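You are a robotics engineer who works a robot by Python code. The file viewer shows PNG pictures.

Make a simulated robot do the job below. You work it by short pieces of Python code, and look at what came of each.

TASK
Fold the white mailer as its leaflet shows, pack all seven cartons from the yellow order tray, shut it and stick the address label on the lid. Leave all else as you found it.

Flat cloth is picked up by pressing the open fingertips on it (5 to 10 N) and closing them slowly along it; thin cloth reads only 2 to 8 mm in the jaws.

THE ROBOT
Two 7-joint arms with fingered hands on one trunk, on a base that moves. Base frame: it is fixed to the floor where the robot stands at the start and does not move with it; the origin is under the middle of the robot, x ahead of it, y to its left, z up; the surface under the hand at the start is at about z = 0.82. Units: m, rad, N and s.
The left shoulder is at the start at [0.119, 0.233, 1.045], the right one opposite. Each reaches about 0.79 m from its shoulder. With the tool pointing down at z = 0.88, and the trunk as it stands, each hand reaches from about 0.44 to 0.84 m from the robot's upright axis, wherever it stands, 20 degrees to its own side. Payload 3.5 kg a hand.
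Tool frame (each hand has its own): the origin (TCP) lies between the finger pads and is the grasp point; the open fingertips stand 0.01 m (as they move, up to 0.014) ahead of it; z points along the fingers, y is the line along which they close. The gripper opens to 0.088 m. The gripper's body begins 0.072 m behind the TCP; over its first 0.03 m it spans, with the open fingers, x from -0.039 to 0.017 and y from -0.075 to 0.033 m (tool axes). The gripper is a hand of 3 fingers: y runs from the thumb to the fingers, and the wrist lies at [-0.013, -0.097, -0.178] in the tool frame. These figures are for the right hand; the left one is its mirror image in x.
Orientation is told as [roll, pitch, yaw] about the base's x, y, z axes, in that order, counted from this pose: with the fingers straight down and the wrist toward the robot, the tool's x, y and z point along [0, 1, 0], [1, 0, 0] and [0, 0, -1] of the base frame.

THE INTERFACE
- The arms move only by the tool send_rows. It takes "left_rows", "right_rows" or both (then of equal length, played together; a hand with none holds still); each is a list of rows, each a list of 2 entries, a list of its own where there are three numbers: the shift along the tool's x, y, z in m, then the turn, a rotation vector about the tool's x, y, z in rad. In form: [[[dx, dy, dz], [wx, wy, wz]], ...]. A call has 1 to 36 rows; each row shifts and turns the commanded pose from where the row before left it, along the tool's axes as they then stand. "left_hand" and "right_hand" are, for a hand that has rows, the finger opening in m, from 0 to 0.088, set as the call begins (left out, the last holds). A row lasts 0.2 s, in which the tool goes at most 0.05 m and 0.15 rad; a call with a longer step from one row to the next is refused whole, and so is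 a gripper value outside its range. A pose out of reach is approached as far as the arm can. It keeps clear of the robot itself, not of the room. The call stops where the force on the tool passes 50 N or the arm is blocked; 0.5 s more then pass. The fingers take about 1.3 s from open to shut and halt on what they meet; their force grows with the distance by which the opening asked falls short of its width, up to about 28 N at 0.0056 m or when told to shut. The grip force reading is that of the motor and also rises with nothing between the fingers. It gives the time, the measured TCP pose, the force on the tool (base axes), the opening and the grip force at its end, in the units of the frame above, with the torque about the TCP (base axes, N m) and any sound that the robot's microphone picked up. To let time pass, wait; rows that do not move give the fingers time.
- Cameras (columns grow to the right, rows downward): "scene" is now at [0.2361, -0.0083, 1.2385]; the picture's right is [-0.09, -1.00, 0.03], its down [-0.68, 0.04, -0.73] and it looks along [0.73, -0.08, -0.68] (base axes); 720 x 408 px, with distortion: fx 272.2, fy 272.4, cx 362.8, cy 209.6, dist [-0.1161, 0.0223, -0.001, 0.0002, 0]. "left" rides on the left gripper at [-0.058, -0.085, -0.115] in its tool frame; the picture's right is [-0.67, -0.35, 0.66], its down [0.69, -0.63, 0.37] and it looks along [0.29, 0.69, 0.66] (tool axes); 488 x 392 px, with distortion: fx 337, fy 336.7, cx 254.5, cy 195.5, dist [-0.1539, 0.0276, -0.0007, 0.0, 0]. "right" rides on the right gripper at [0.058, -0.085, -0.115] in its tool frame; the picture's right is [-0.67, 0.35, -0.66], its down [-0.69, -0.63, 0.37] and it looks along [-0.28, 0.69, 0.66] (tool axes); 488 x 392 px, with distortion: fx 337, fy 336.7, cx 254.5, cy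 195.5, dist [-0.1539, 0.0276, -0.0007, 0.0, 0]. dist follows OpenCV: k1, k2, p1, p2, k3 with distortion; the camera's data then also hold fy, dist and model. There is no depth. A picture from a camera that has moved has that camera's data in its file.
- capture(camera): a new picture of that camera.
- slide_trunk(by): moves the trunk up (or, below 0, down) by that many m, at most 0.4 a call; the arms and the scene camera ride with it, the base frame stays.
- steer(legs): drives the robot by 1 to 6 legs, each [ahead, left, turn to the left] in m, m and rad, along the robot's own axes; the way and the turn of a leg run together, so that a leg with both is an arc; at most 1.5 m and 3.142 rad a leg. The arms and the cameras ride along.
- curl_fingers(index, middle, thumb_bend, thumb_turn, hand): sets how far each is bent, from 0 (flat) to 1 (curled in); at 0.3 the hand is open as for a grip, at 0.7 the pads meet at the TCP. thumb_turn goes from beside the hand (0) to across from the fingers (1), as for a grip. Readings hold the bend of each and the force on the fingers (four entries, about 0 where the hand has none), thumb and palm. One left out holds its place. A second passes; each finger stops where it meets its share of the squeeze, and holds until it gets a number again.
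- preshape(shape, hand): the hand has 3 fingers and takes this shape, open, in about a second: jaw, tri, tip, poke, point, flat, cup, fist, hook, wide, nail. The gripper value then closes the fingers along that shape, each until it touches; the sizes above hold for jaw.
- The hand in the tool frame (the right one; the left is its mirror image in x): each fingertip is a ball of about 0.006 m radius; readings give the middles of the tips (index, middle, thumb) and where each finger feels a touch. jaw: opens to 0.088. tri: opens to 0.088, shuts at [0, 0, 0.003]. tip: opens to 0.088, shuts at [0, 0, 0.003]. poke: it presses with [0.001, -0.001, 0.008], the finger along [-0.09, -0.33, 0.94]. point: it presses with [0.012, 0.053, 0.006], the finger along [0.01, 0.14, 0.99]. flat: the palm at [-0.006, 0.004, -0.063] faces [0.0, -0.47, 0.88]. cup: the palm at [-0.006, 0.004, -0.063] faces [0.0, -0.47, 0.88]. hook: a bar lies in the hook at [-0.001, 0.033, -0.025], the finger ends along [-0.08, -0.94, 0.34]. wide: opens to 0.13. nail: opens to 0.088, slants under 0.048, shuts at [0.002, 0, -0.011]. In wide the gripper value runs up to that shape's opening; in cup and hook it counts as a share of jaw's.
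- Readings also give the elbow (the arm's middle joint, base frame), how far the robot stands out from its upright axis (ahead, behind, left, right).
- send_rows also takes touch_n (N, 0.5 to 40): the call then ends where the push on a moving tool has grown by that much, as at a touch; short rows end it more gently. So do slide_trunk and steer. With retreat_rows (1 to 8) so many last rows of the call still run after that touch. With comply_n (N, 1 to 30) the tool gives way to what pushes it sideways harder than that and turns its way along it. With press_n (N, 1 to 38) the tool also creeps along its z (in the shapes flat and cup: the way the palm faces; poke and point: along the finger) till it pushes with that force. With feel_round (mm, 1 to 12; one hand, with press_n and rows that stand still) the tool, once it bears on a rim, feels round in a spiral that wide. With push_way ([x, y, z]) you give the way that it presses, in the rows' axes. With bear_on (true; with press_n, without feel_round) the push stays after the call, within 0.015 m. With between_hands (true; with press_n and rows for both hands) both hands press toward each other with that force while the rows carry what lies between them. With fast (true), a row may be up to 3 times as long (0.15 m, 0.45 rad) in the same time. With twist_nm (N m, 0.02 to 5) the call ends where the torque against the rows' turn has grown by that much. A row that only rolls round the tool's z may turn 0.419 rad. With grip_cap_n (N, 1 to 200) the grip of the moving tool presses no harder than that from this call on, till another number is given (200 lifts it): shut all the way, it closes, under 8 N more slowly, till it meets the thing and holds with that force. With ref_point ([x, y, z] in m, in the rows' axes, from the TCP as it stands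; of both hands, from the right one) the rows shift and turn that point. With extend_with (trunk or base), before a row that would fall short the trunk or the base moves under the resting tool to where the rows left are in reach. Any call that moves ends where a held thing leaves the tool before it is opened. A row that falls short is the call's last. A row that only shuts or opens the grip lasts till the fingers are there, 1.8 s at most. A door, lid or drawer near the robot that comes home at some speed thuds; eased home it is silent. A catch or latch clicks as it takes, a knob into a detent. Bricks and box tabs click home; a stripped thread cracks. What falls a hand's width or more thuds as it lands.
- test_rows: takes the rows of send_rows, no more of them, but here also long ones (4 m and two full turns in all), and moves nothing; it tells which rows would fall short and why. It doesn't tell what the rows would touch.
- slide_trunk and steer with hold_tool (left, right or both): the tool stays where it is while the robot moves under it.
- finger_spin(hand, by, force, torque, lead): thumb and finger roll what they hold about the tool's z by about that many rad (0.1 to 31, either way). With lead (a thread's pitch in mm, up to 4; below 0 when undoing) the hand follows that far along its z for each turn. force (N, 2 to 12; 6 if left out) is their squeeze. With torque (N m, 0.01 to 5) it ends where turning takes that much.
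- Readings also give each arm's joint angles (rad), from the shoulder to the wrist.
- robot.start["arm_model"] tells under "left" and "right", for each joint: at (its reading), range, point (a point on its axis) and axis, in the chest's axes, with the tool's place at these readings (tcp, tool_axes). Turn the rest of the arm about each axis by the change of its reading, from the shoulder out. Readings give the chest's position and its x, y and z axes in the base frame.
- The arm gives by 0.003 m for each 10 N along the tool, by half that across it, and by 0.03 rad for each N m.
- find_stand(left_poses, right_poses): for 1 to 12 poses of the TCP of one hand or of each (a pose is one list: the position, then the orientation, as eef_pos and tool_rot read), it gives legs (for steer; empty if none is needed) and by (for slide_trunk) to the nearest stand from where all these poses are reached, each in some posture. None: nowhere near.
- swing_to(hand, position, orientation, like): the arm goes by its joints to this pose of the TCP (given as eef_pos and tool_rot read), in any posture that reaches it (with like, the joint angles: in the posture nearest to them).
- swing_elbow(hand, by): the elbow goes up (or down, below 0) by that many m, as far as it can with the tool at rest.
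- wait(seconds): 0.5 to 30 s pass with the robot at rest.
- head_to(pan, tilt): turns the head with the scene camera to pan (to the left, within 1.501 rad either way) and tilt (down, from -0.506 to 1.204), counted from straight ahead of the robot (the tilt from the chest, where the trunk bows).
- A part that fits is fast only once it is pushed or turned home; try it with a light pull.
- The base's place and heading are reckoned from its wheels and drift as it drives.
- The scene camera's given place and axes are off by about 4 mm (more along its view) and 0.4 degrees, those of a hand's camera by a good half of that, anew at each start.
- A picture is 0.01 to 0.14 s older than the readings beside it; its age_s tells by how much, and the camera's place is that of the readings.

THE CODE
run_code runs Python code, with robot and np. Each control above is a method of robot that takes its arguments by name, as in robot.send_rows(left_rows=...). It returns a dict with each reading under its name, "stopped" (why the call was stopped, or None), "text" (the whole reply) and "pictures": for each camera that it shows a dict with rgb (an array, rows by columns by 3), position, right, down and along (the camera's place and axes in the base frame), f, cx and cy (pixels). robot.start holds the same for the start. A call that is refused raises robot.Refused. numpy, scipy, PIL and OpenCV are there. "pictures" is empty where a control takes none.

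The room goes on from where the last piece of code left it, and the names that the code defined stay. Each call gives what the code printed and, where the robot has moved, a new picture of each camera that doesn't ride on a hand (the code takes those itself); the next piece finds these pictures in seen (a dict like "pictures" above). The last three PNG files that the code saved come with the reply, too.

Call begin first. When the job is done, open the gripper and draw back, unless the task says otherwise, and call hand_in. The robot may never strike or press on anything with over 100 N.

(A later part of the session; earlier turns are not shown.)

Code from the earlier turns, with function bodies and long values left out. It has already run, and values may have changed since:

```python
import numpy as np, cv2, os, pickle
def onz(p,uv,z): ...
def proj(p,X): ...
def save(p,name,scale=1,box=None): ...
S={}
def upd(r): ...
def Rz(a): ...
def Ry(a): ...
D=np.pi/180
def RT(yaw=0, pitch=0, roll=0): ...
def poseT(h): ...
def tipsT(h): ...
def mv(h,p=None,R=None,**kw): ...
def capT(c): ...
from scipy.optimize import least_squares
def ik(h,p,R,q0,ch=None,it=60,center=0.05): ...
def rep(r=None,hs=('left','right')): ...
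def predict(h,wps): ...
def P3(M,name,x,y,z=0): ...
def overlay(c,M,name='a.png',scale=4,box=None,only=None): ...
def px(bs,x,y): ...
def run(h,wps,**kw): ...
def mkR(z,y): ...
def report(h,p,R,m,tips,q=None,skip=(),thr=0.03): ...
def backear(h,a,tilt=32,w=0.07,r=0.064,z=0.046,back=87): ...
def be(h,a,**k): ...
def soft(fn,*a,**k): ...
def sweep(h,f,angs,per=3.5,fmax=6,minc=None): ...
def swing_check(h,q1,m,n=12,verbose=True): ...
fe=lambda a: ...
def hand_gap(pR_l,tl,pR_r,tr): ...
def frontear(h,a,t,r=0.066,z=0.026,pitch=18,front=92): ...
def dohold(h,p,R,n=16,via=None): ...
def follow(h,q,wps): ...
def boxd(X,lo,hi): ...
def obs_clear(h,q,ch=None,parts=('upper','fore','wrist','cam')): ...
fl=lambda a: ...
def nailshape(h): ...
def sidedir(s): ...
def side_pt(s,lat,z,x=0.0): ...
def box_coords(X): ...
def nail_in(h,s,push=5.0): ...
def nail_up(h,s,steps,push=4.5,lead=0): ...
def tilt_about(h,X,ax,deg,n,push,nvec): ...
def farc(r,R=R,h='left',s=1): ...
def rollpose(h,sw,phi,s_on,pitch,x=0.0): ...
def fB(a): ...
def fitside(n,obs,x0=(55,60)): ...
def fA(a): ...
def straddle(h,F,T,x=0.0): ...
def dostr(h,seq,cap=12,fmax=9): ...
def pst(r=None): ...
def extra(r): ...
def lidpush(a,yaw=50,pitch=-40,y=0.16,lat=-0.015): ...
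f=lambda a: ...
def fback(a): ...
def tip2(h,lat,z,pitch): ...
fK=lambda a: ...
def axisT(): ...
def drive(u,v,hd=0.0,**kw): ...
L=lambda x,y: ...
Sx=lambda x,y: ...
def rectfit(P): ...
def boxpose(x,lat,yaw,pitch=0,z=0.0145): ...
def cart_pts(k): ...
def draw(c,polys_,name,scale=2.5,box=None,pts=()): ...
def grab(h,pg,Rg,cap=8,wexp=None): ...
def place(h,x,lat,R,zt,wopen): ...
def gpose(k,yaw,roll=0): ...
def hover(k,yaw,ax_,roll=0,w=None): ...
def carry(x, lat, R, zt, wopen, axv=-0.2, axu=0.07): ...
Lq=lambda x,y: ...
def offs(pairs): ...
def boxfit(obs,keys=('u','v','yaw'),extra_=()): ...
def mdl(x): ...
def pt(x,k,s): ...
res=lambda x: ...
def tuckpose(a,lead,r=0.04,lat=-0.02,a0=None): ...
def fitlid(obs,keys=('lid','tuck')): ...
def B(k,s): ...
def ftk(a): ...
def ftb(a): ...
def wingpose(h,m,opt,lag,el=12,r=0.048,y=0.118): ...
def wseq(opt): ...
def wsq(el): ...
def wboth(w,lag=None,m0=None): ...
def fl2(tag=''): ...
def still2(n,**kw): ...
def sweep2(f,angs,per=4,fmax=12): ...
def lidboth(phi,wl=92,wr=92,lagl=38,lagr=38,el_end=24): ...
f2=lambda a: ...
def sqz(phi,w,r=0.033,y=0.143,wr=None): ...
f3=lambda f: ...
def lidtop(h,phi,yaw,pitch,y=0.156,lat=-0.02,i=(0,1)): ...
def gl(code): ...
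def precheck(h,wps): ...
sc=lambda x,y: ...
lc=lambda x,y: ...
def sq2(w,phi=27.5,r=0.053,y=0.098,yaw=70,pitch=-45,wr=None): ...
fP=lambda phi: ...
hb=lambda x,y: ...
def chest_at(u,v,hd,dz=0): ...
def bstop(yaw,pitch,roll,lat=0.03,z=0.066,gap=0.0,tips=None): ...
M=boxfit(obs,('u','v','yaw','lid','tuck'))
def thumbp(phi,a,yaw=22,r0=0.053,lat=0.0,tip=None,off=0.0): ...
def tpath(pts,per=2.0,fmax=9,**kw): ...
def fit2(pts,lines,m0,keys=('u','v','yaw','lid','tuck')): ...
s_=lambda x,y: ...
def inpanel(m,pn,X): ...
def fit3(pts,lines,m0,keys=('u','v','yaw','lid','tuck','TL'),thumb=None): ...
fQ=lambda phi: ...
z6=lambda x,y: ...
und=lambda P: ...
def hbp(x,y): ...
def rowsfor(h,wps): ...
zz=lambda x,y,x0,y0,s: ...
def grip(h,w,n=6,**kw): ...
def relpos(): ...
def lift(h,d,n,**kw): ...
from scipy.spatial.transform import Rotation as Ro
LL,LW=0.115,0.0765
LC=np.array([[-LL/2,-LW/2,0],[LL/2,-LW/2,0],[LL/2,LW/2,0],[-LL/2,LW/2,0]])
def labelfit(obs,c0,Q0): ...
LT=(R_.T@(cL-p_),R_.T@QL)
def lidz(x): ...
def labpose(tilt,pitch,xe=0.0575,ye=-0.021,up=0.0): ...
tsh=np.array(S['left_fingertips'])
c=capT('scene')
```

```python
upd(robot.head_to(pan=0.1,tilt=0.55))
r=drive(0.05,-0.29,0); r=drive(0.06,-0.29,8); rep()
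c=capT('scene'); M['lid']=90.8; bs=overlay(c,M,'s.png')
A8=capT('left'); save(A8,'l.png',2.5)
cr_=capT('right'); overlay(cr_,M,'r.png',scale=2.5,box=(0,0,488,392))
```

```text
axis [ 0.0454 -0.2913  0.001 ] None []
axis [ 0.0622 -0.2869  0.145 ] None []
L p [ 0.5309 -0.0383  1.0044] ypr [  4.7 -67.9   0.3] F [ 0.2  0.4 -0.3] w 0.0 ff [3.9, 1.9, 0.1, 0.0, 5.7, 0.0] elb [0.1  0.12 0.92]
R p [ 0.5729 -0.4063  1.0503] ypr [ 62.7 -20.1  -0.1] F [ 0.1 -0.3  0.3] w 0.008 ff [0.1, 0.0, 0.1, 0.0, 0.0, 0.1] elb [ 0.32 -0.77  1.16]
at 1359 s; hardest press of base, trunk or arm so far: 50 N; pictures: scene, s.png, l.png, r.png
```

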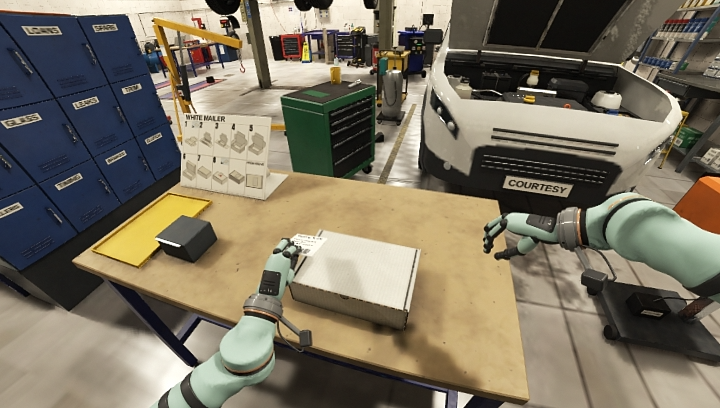

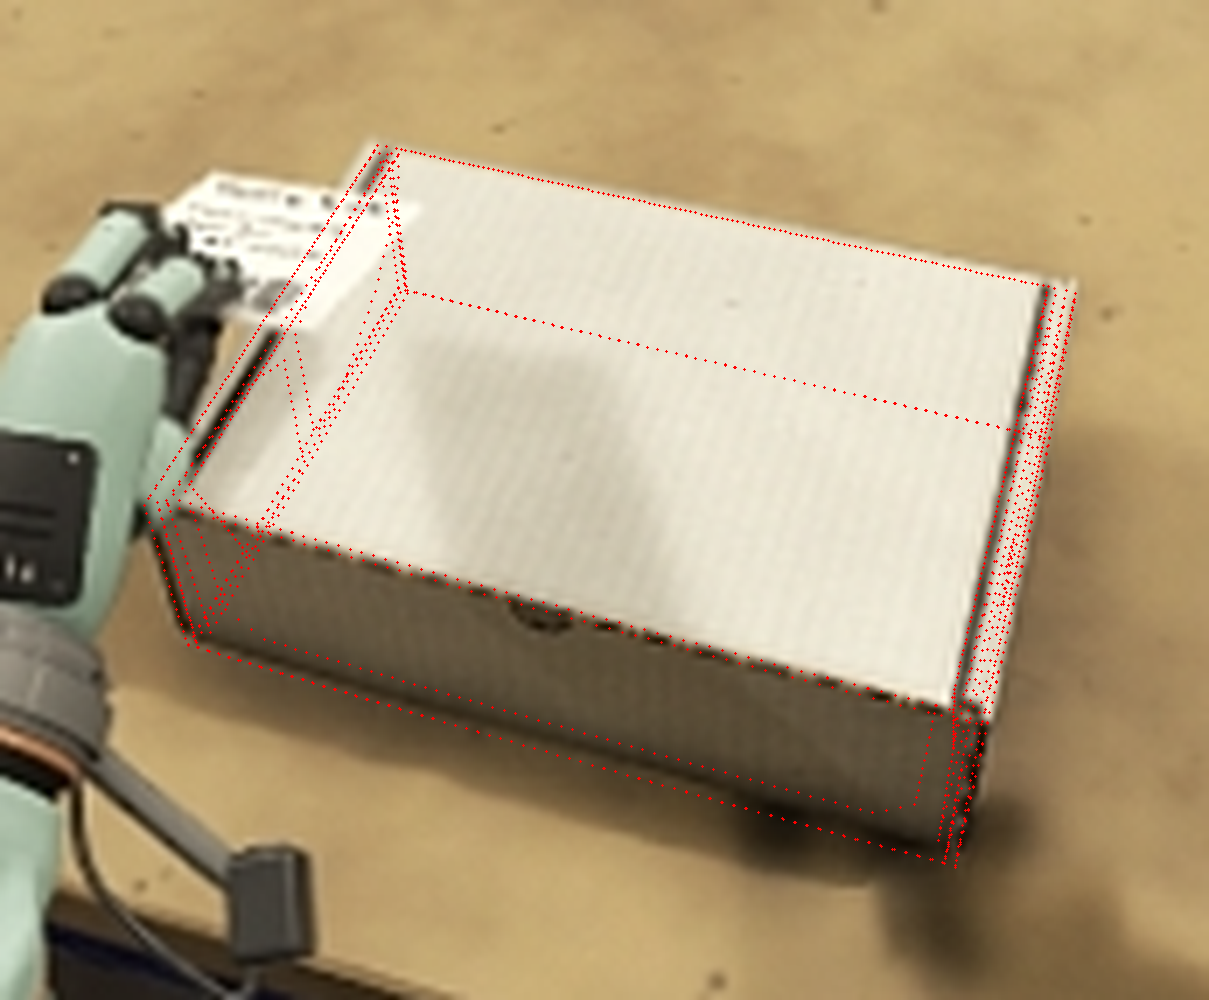

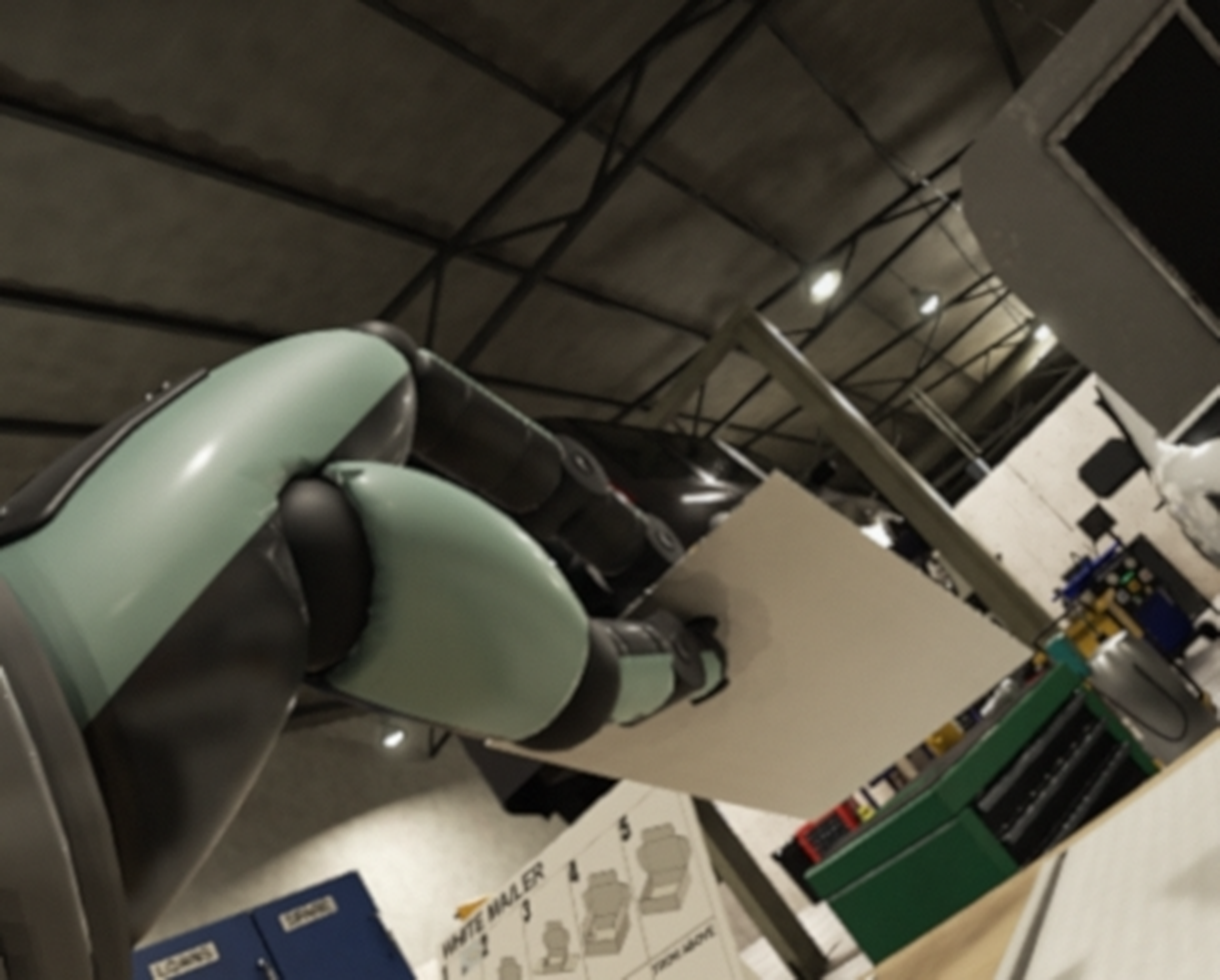

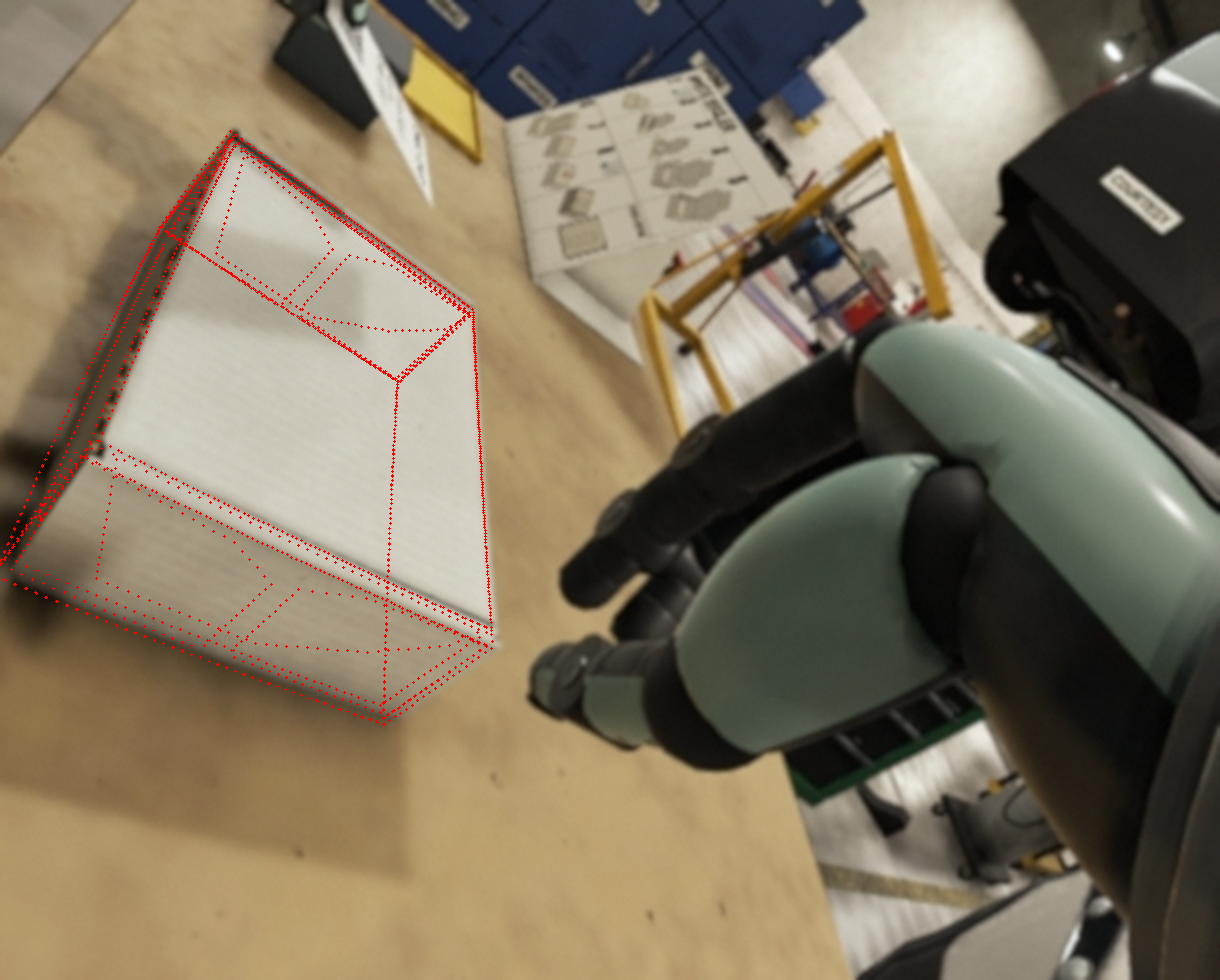

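```python
s_=lambda x,y: px(bs,x,y)
obs=[(c,'base',B('tb',1),s_(372,140)),(c,'base',B('tb',-1),s_(1078,282)),(c,'base',B('tf',-1),s_(990,724)),(c,'base',B('bf',1),s_(188,640)),(c,'base',B('bf',-1),s_(962,855)),
     (cr_,'base',B('tf',1),hb(233,130)),(cr_,'base',B('tb',1),hb(474,306)),(cr_,'base',B('tb',-1),hb(502,645)),(cr_,'base',B('tf',-1),hb(88,460)),(cr_,'base',B('bb',-1),hb(385,716))]
M=boxfit(obs,('u','v','yaw'))
def labaim(tilt_pitch,up):
    # hand pose that puts the label, as it hangs, square to the box with its far edge over the target
    Q=Rz(M['yaw']*D)@Ry(tilt_pitch*D); R_=Q@LT[1].T; E=P3(M,'base',0.0575,-0.021,lidz(0.0575)+up)
    return E+Q@np.array([-LL/2,0,0])-R_@LT[0],R_
p_,R_=labaim(27,0.05); print(p_,predict('left',[(p_,R_),labaim(27,0.012)]))
mv('left',p_,R_,step=0.03); mv('left',*labaim(27,0.012),step=0.01); print(S['left_joint angles'])
c=capT('scene'); A8=capT('left'); cr_=capT('right')
def labnow():
    p_,R_=poseT('left'); return p_+R_@LT[0],R_@LT[1]
cL,QL=labnow(); quad=[cL+QL@x for x in LC]; tgt=[P3(M,'base',x[0],x[1]-0.021,lidz(x[0])) for x in LC]
draw(c,[tgt],'s.png',7,(270,220,440,340),pts=quad); draw(A8,[tgt],'l.png',4,(170,130,488,392),pts=quad); draw(cr_,[tgt],'r.png',4,(0,20,280,300),pts=quad)
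```

```text
{'u': np.float64(0.615), 'v': np.float64(-0.1375), 'yaw': np.float64(-3.0677)} [-0.3 -0.  -0.7 -0.1 -0.7 -0.5  0.8  1.1 -1.6  0.1 -0.5 -0.5 -0.1 -0.1 -0.5  0.9 -0.4 -0.7  2.2  1.5]
[ 0.5797 -0.1586  0.9991] {'elb': array([0.16, 0.04, 0.9 ]), 'zmin': np.float64(0.9), 'margin': 0.37, 'err': np.float64(0.0), 'q': array([ 0.36,  0.34, -0.7 ,  1.88, -0.99, -0.81,  1.68])}
L p [ 0.5789 -0.1571  0.9998] ypr [  0.7 -66.1  -2.6] F [-0.3 -0.1 -0.1] w 0.0 ff [3.3, 1.7, 0.0, 0.0, 5.0, 0.0] elb [0.17 0.05 0.9 ]
   >> left_touch: [[-0.0052, 0.0, 0.0022], [0.0087, 0.0012, 0.0021], [0.0002, 0.0009, 0.003]]
L p [ 0.58   -0.1587  0.962 ] ypr [  0.7 -66.2  -2.6] F [ 0.3 -0.2  0.6] w 0.0 ff [3.4, 1.8, 0.0, 0.0, 5.0, 0.0] elb [0.16 0.04 0.9 ]
   >> left_touch: [[-0.0048, 0.0008, 0.0028], [0.0084, 0.0011, 0.0028], [-0.0005, -0.0006, 0.0031]]
[0.342, 0.333, -0.695, 1.894, -1.004, -0.801, 1.676]
at 1362 s; hardest press of base, trunk or arm so far: 50 N; pictures: scene, s.png, l.png, r.png
```

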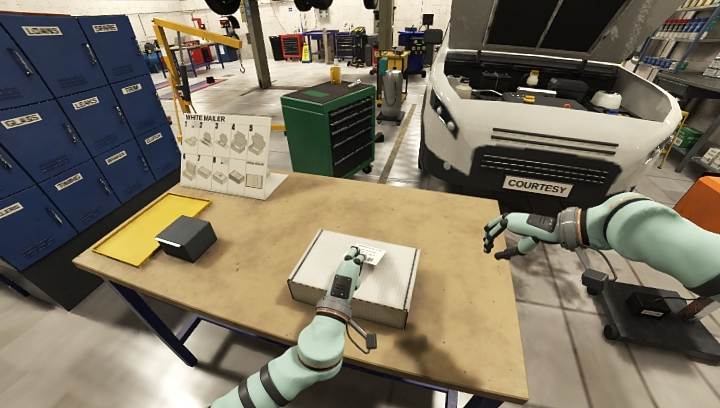

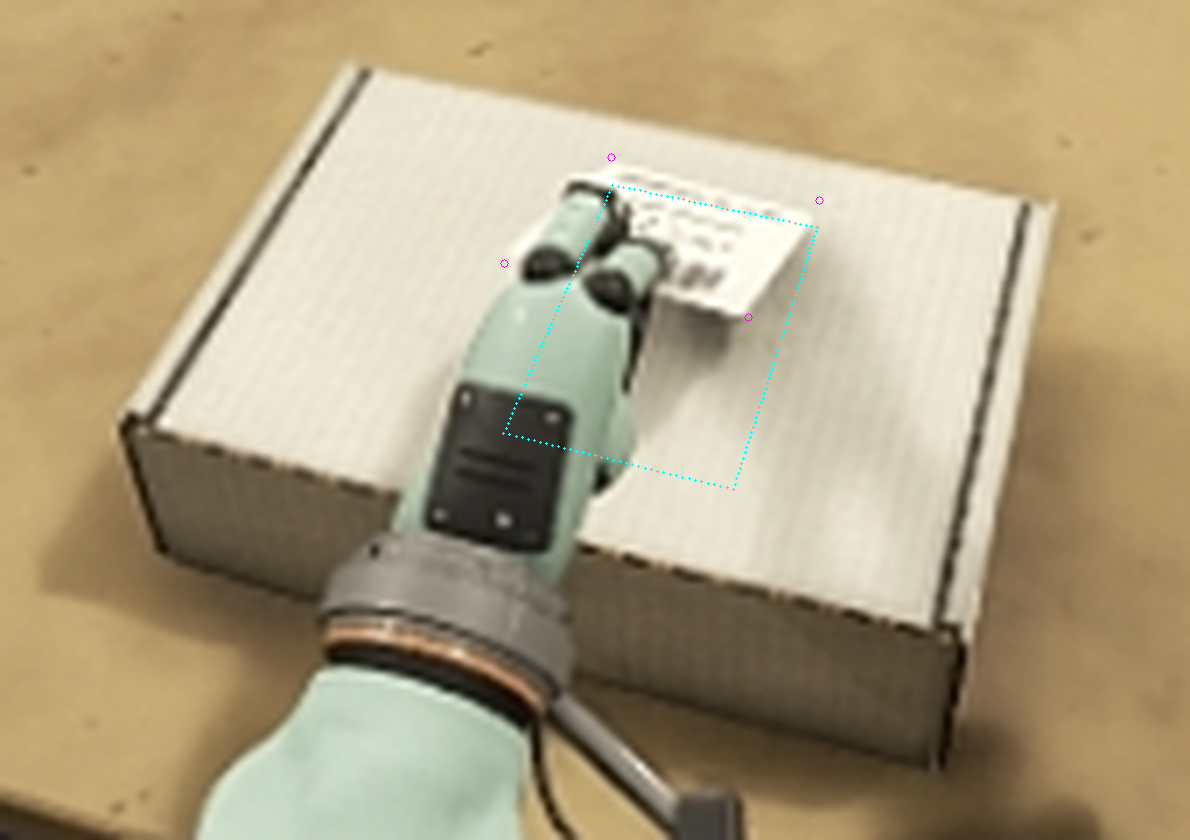

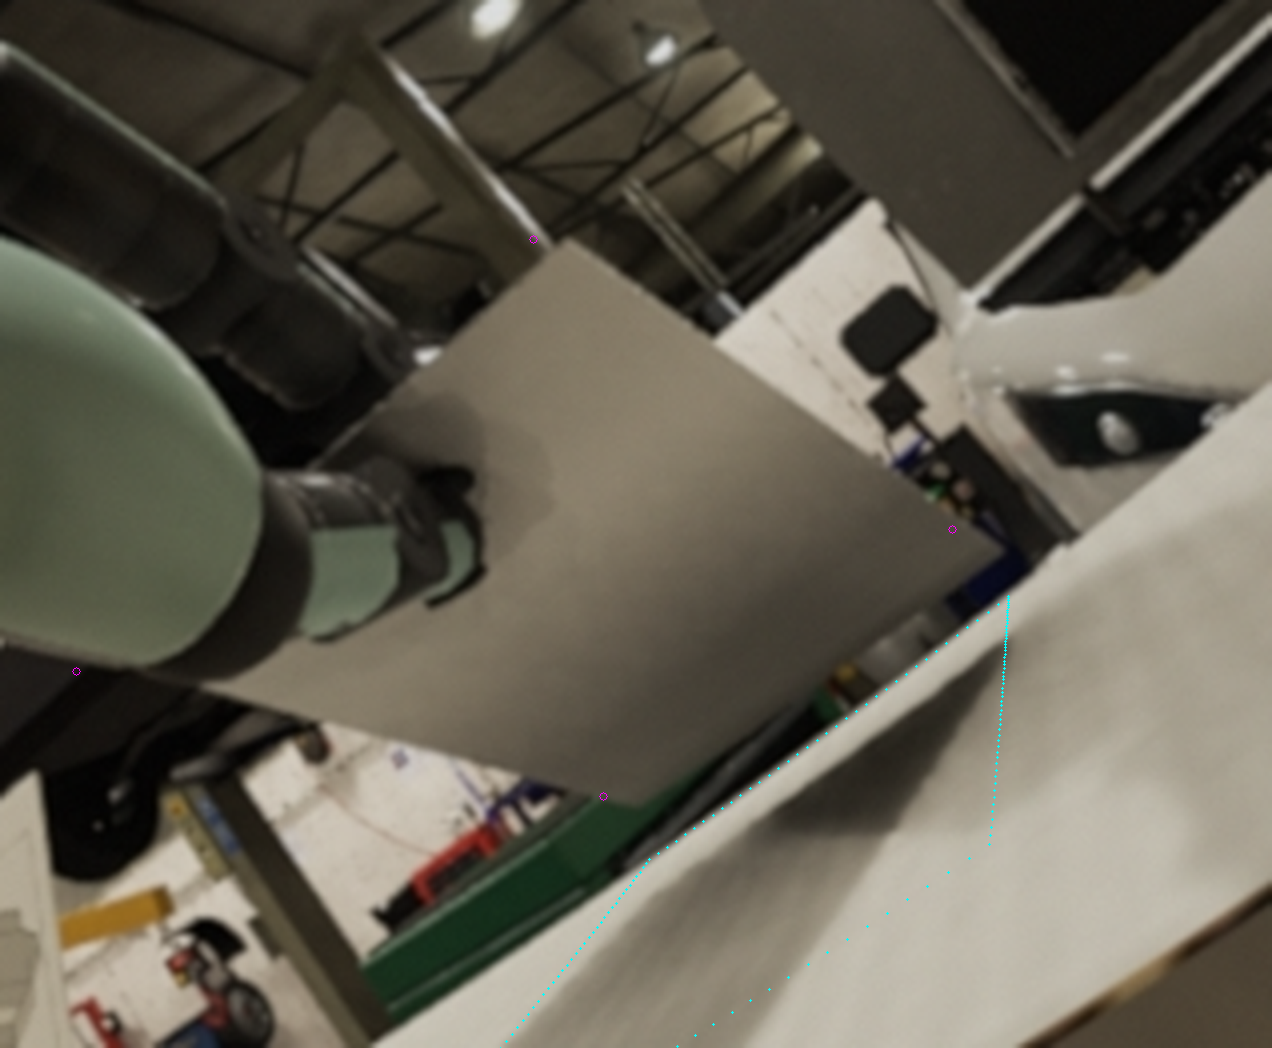

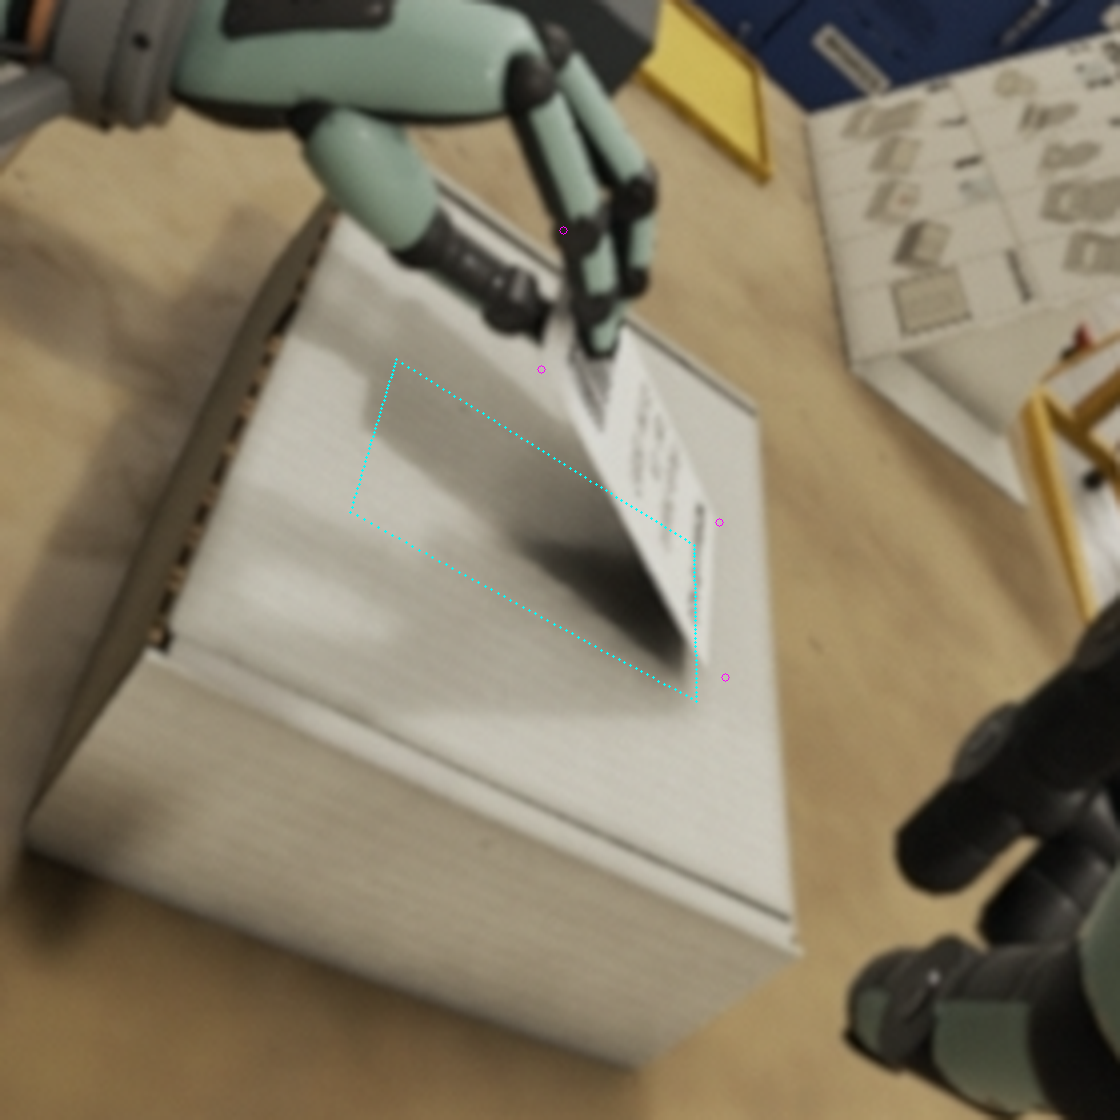

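```python
ob_=[(A8,0,zz(568,238,170,130,4)),(A8,1,zz(1008,548,170,130,4)),(A8,2,zz(641,808,170,130,4))]
def withpinch(ob_,cL,QL):
    pin=(tipsT('left')[:2].mean(0)+tipsT('left')[2])/2
    def res(x):
        Q=QL@Ro.from_rotvec(x[3:]).as_matrix()
        return np.concatenate([proj(cc,x[:3]+Q@LC[i])-np.array(uv) for cc,i,uv in ob_]+[(Q.T@(pin-x[:3])-np.array([-0.0428,-0.0005,-0.0004]))/0.001])
    r=least_squares(res,np.r_[cL,0,0,0],x_scale=[.01]*3+[.1]*3); Q=QL@Ro.from_rotvec(r.x[3:]).as_matrix()
    print('ypr',Ro.from_matrix(Q).as_euler('ZYX',degrees=True).round(1),res(r.x).round(1)); print([inpanel(M,'base',r.x[:3]+Q@x).round(4) for x in LC]); return r.x[:3],Q
c1_,Q1_=withpinch(ob_,cL,QL)
ob2=ob_+[(cr_,1,zz(709,666,0,20,4)),(cr_,2,zz(712,508,0,20,4)),(c,0,zz(743,318,270,220,7)),(c,1,zz(817,214,270,220,7))]
c2_,Q2_=withpinch(ob2,cL,QL)
```

```text
ypr [-4.2 29.9  1.9] [-1.   0.  -0.5  0.7  0.2 -0.4 -1.5  2.7  0.9]
[array([-0.0441, -0.0618,  0.1441]), array([ 0.0555, -0.0638,  0.0868]), array([0.0583, 0.0127, 0.089 ]), array([-0.0414,  0.0147,  0.1463])]
ypr [-3.4 29.3  2.2] [-1.6 -0.1 -3.4  0.8 -3.1 -0.4 -1.1  6.6 -0.4  6.4  1.8  1.1  1.2  0.9 -0.   2.6  1.5]
[array([-0.0453, -0.0618,  0.144 ]), array([ 0.0551, -0.0624,  0.0878]), array([0.0569, 0.014 , 0.0904]), array([-0.0434,  0.0146,  0.1466])]
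at 1362 s; hardest press of base, trunk or arm so far: 50 N; pictures: none, as the robot has not moved
```

```python
p_,R_=poseT('left'); cm=(c1_+c2_)/2; LT=(R_.T@(cm-p_),R_.T@Q1_)
pa,Ra=labaim(30,0.005); mv('left',pa,Ra,step=0.003,quiet=True)
pa,Ra=labaim(30,0.0); mv('left',pa,Ra,step=0.002,quiet=True)
E=P3(M,'base',0.0575,-0.021,lidz(0.0575)); ey=P3(M,'base',0,1)-P3(M,'base',0,0); pinT=np.array([0.001,0.0004,0.003]); pin0=pa+Ra@pinT
def arcL(t):
    pin=E+Ro.from_rotvec(ey*(t-30)*D).as_matrix()@(pin0-E); R_=Ro.from_rotvec(ey*(30-t)*0.42*D).as_matrix()@Ra
    return pin-R_@pinT,R_
print(report('left',*arcL(15),M,np.array(S['left_fingertips']),thr=0.02))
soft(run,'left',[arcL(t) for t in np.arange(29,14.9,-1.0)])
c=capT('scene'); A8=capT('left'); cr_=capT('right')
Q_=Rz(M['yaw']*D)@Ry(15*D); quad=[E+Q_@(x-[LL/2,0,0]) for x in LC]
draw(c,[tgt],'s.png',7,(270,220,440,340),pts=quad); draw(A8,[tgt],'l.png',4,(170,130,488,392),pts=quad); draw(cr_,[tgt],'r.png',4,(0,20,280,300),pts=quad)
```

```text
{'thb': (0.005, 'front'), 'tht': (0.011, 'front')}
L p [ 0.5701 -0.1548  0.9318] ypr [  4.7 -59.8  -4.6] F [0.5 0.5 0.2] w 0.0 ff [4.0, 1.1, 0.0, 0.0, 5.1, 0.0] elb [0.15 0.04 0.89]
   >> left_touch: [[-0.0044, 0.0006, 0.0049], [0.0103, 0.0007, 0.0029], [-0.0011, -0.0003, 0.0024]]
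at 1367 s; hardest press of base, trunk or arm so far: 50 N; pictures: scene, s.png, l.png, r.png
```

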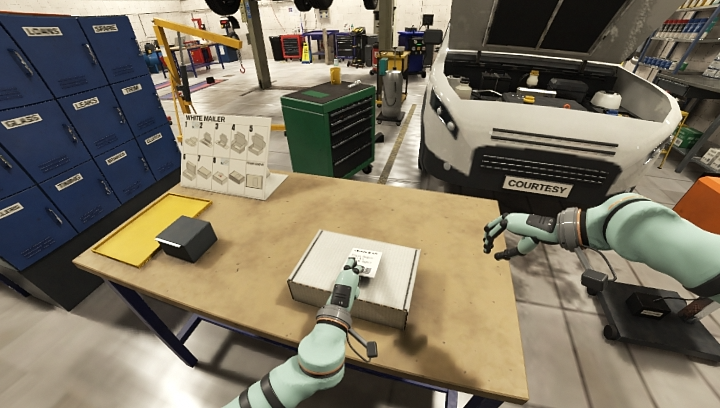

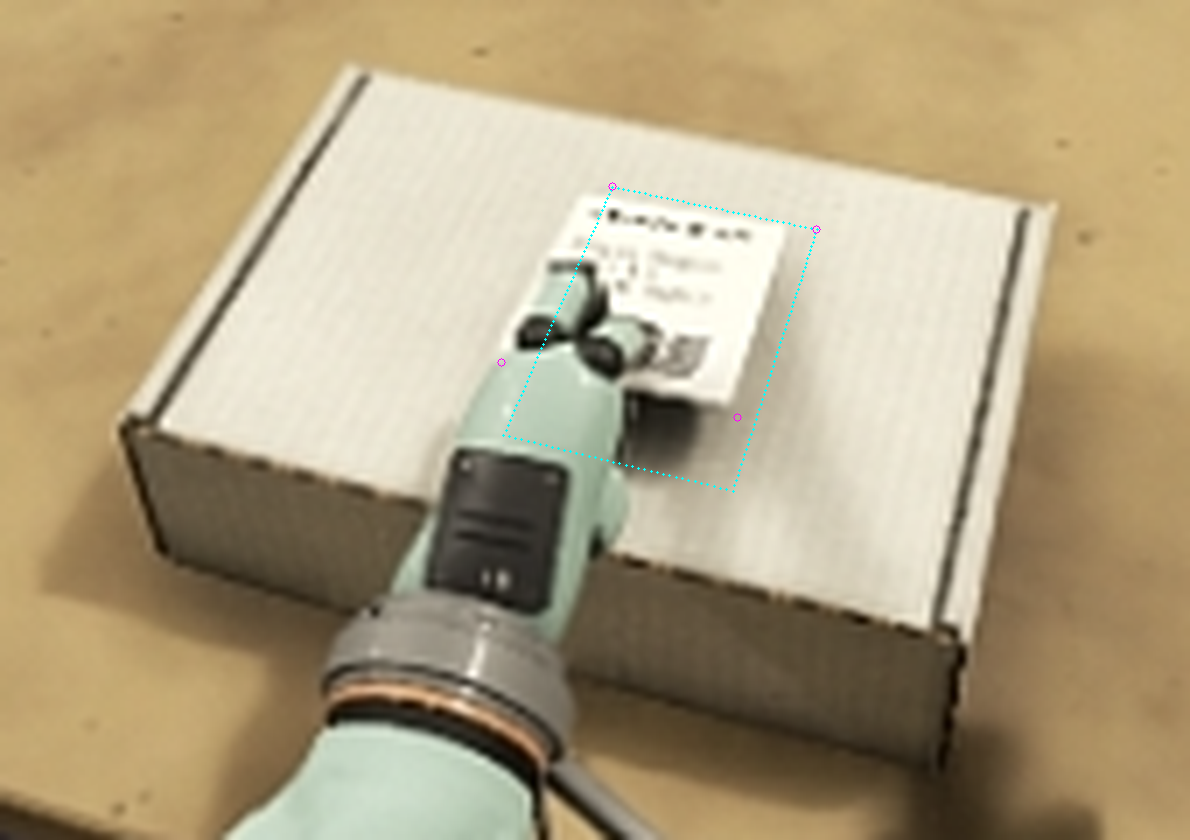

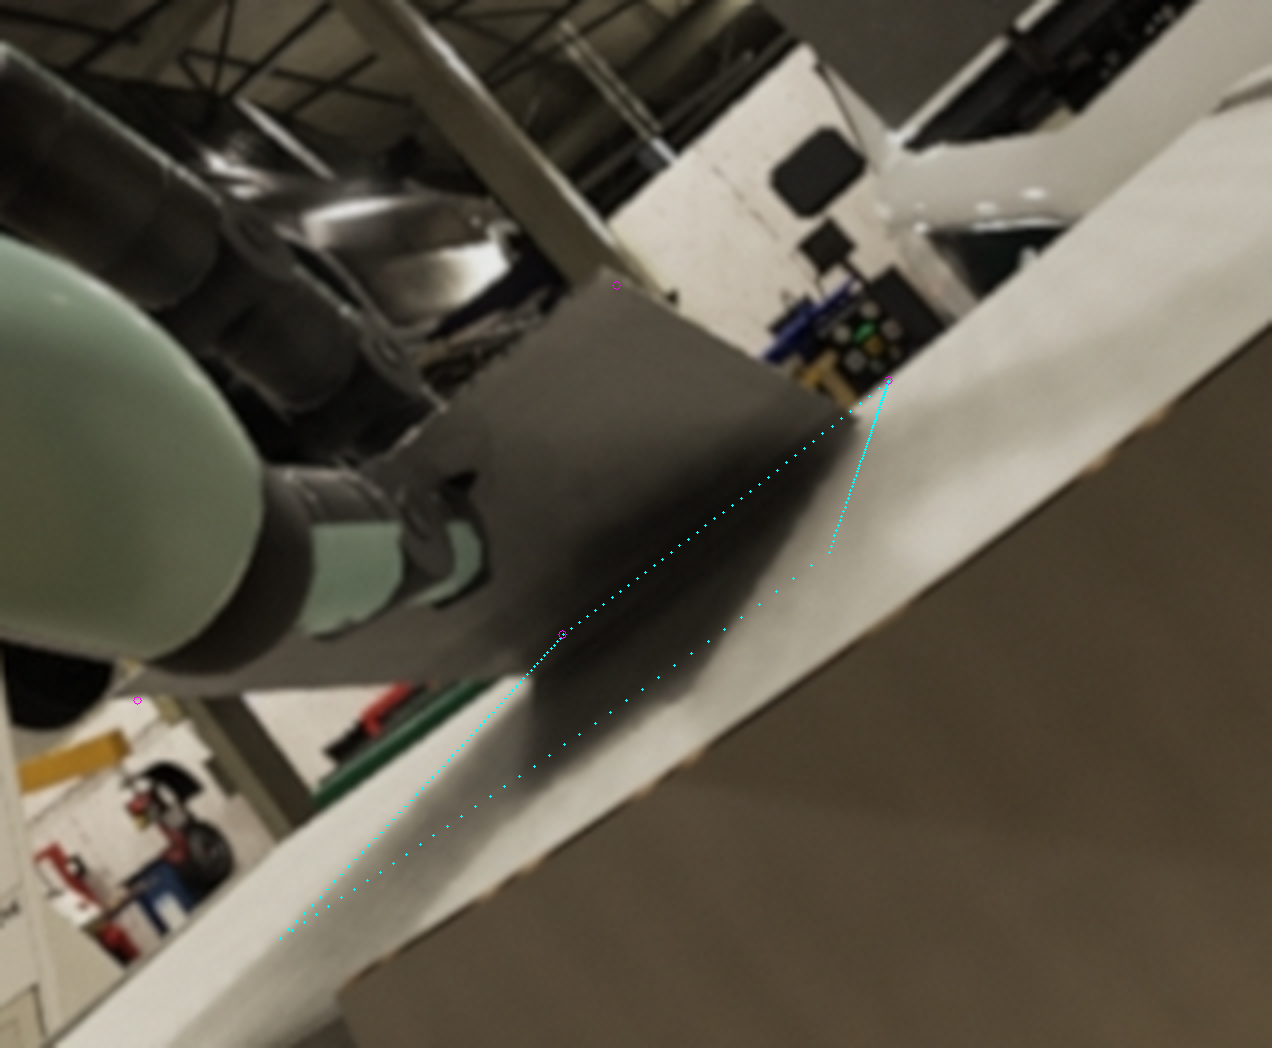

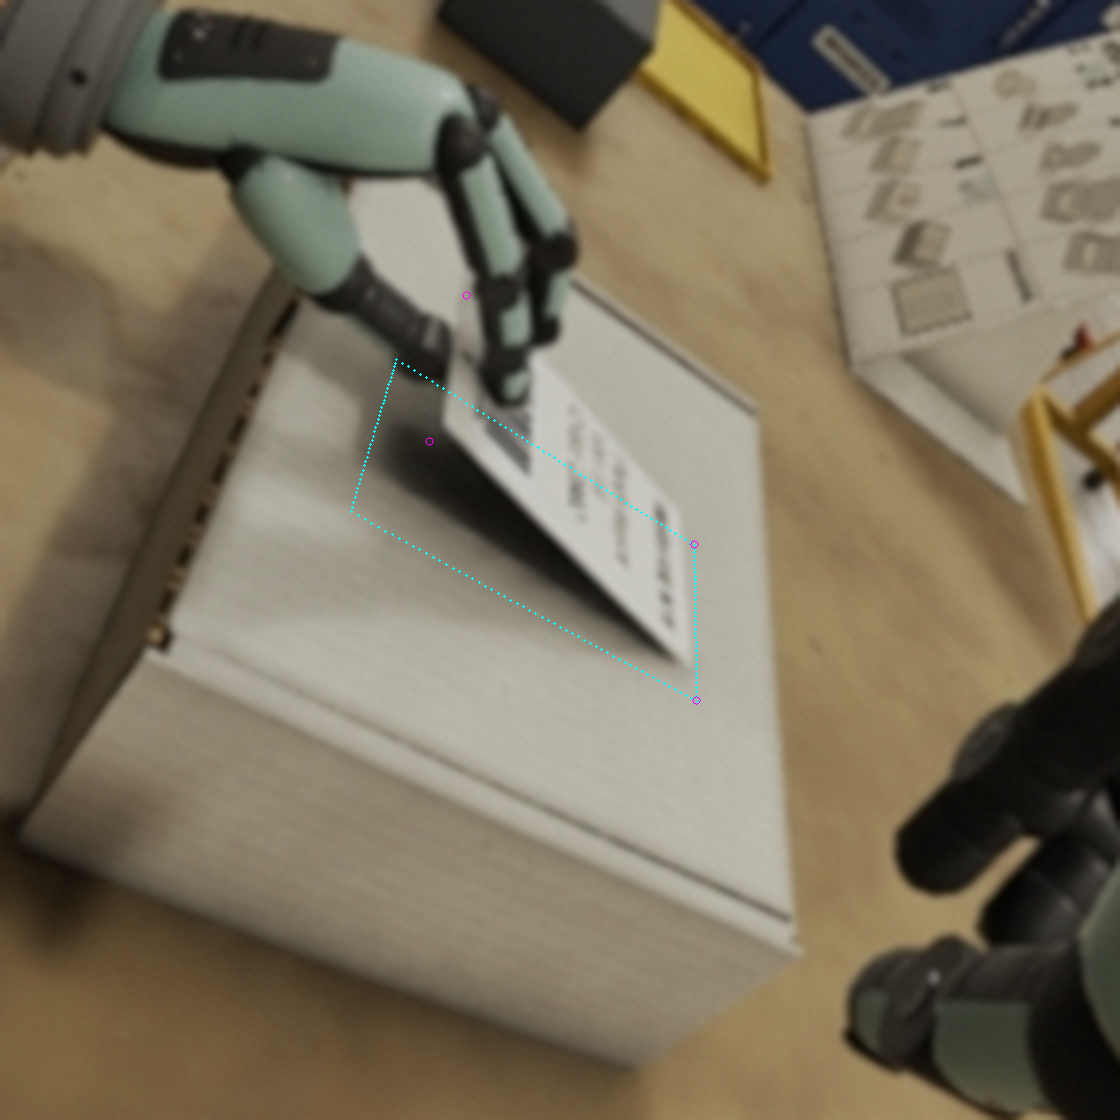

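```python
def fitlab(ob_,tilt0=15):
    Q0=Rz(M['yaw']*D)@Ry(tilt0*D); c0=E+Q0@np.array([-LL/2,0,0])
    def mk(x):
        Q=Rz((M['yaw']+x[2])*D)@Ry(x[3]*D); Ee=P3(M,'base',x[0],x[1],lidz(x[0])); return Ee+Q@np.array([-LL/2,0,0]),Q
    def res(x):
        c0,Q=mk(x); return np.concatenate([proj(cc,c0+Q@LC[i])-np.array(uv) for cc,i,uv in ob_])
    r=least_squares(res,[0.0575,-0.021,0,tilt0],x_scale=[.01,.01,1,1]); print('far edge x,y, yaw, tilt',r.x.round(4),res(r.x).round(1)); return r.x
ob_=[(A8,0,zz(606,266,170,130,4)),(A8,1,zz(858,418,170,130,4)),(A8,3,zz(112,696,170,130,4)),(cr_,0,zz(444,429,0,20,4)),(cr_,1,zz(688,667,0,20,4)),(cr_,2,zz(681,514,0,20,4)),(c,0,zz(730,406,270,220,7)),(c,1,zz(787,226,270,220,7)),(c,2,zz(582,194,270,220,7))]
x_=fitlab(ob_); xr=fitlab(ob_[3:])
x_=(x_+xr)/2
p_,R_=poseT('left'); Ee=P3(M,'base',x_[0],x_[1],lidz(x_[0])); Qz=Rz(-x_[2]*D)
pn=E+Qz@(p_-Ee); print(pn-p_)
soft(mv,'left',pn,Qz@R_,step=0.001,rstep=0.01)
c=capT('scene'); A8=capT('left'); cr_=capT('right')
draw(c,[tgt],'s.png',7,(270,220,440,340),pts=quad); draw(A8,[tgt],'l.png',4,(170,130,488,392),pts=quad); draw(cr_,[tgt],'r.png',4,(0,20,280,300),pts=quad)
```

```text
far edge x,y, yaw, tilt [ 0.0544 -0.0122  4.6961 16.2222] [-0.3 -0.1 -2.5 -1.2 -2.3  0.  -1.4  2.3  2.   3.5 -0.2  1.7  1.3  0.6  0.8 -0.3  0.4 -0.1]
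far edge x,y, yaw, tilt [ 0.0533 -0.0094  4.7526 17.2094] [-0.5 -0.7  1.3  1.5 -0.9  0.  -0.  -0.  -0.4 -0.2 -0.8  0. ]
[ 0.0031 -0.0023  0.0001]
L p [ 0.5739 -0.1573  0.9302] ypr [ -0.6 -59.5  -4.2] F [-0.3  0.1  0.5] w 0.0 ff [4.2, 1.2, 0.1, 0.0, 5.3, 0.0] elb [0.15 0.05 0.9 ]
   >> left_touch: [[-0.0049, 0.0016, 0.0046], [0.0101, 0.0012, 0.0039], [-0.0005, 0.0001, 0.0016]]
at 1369 s; hardest press of base, trunk or arm so far: 50 N; pictures: scene, s.png, l.png, r.png
```

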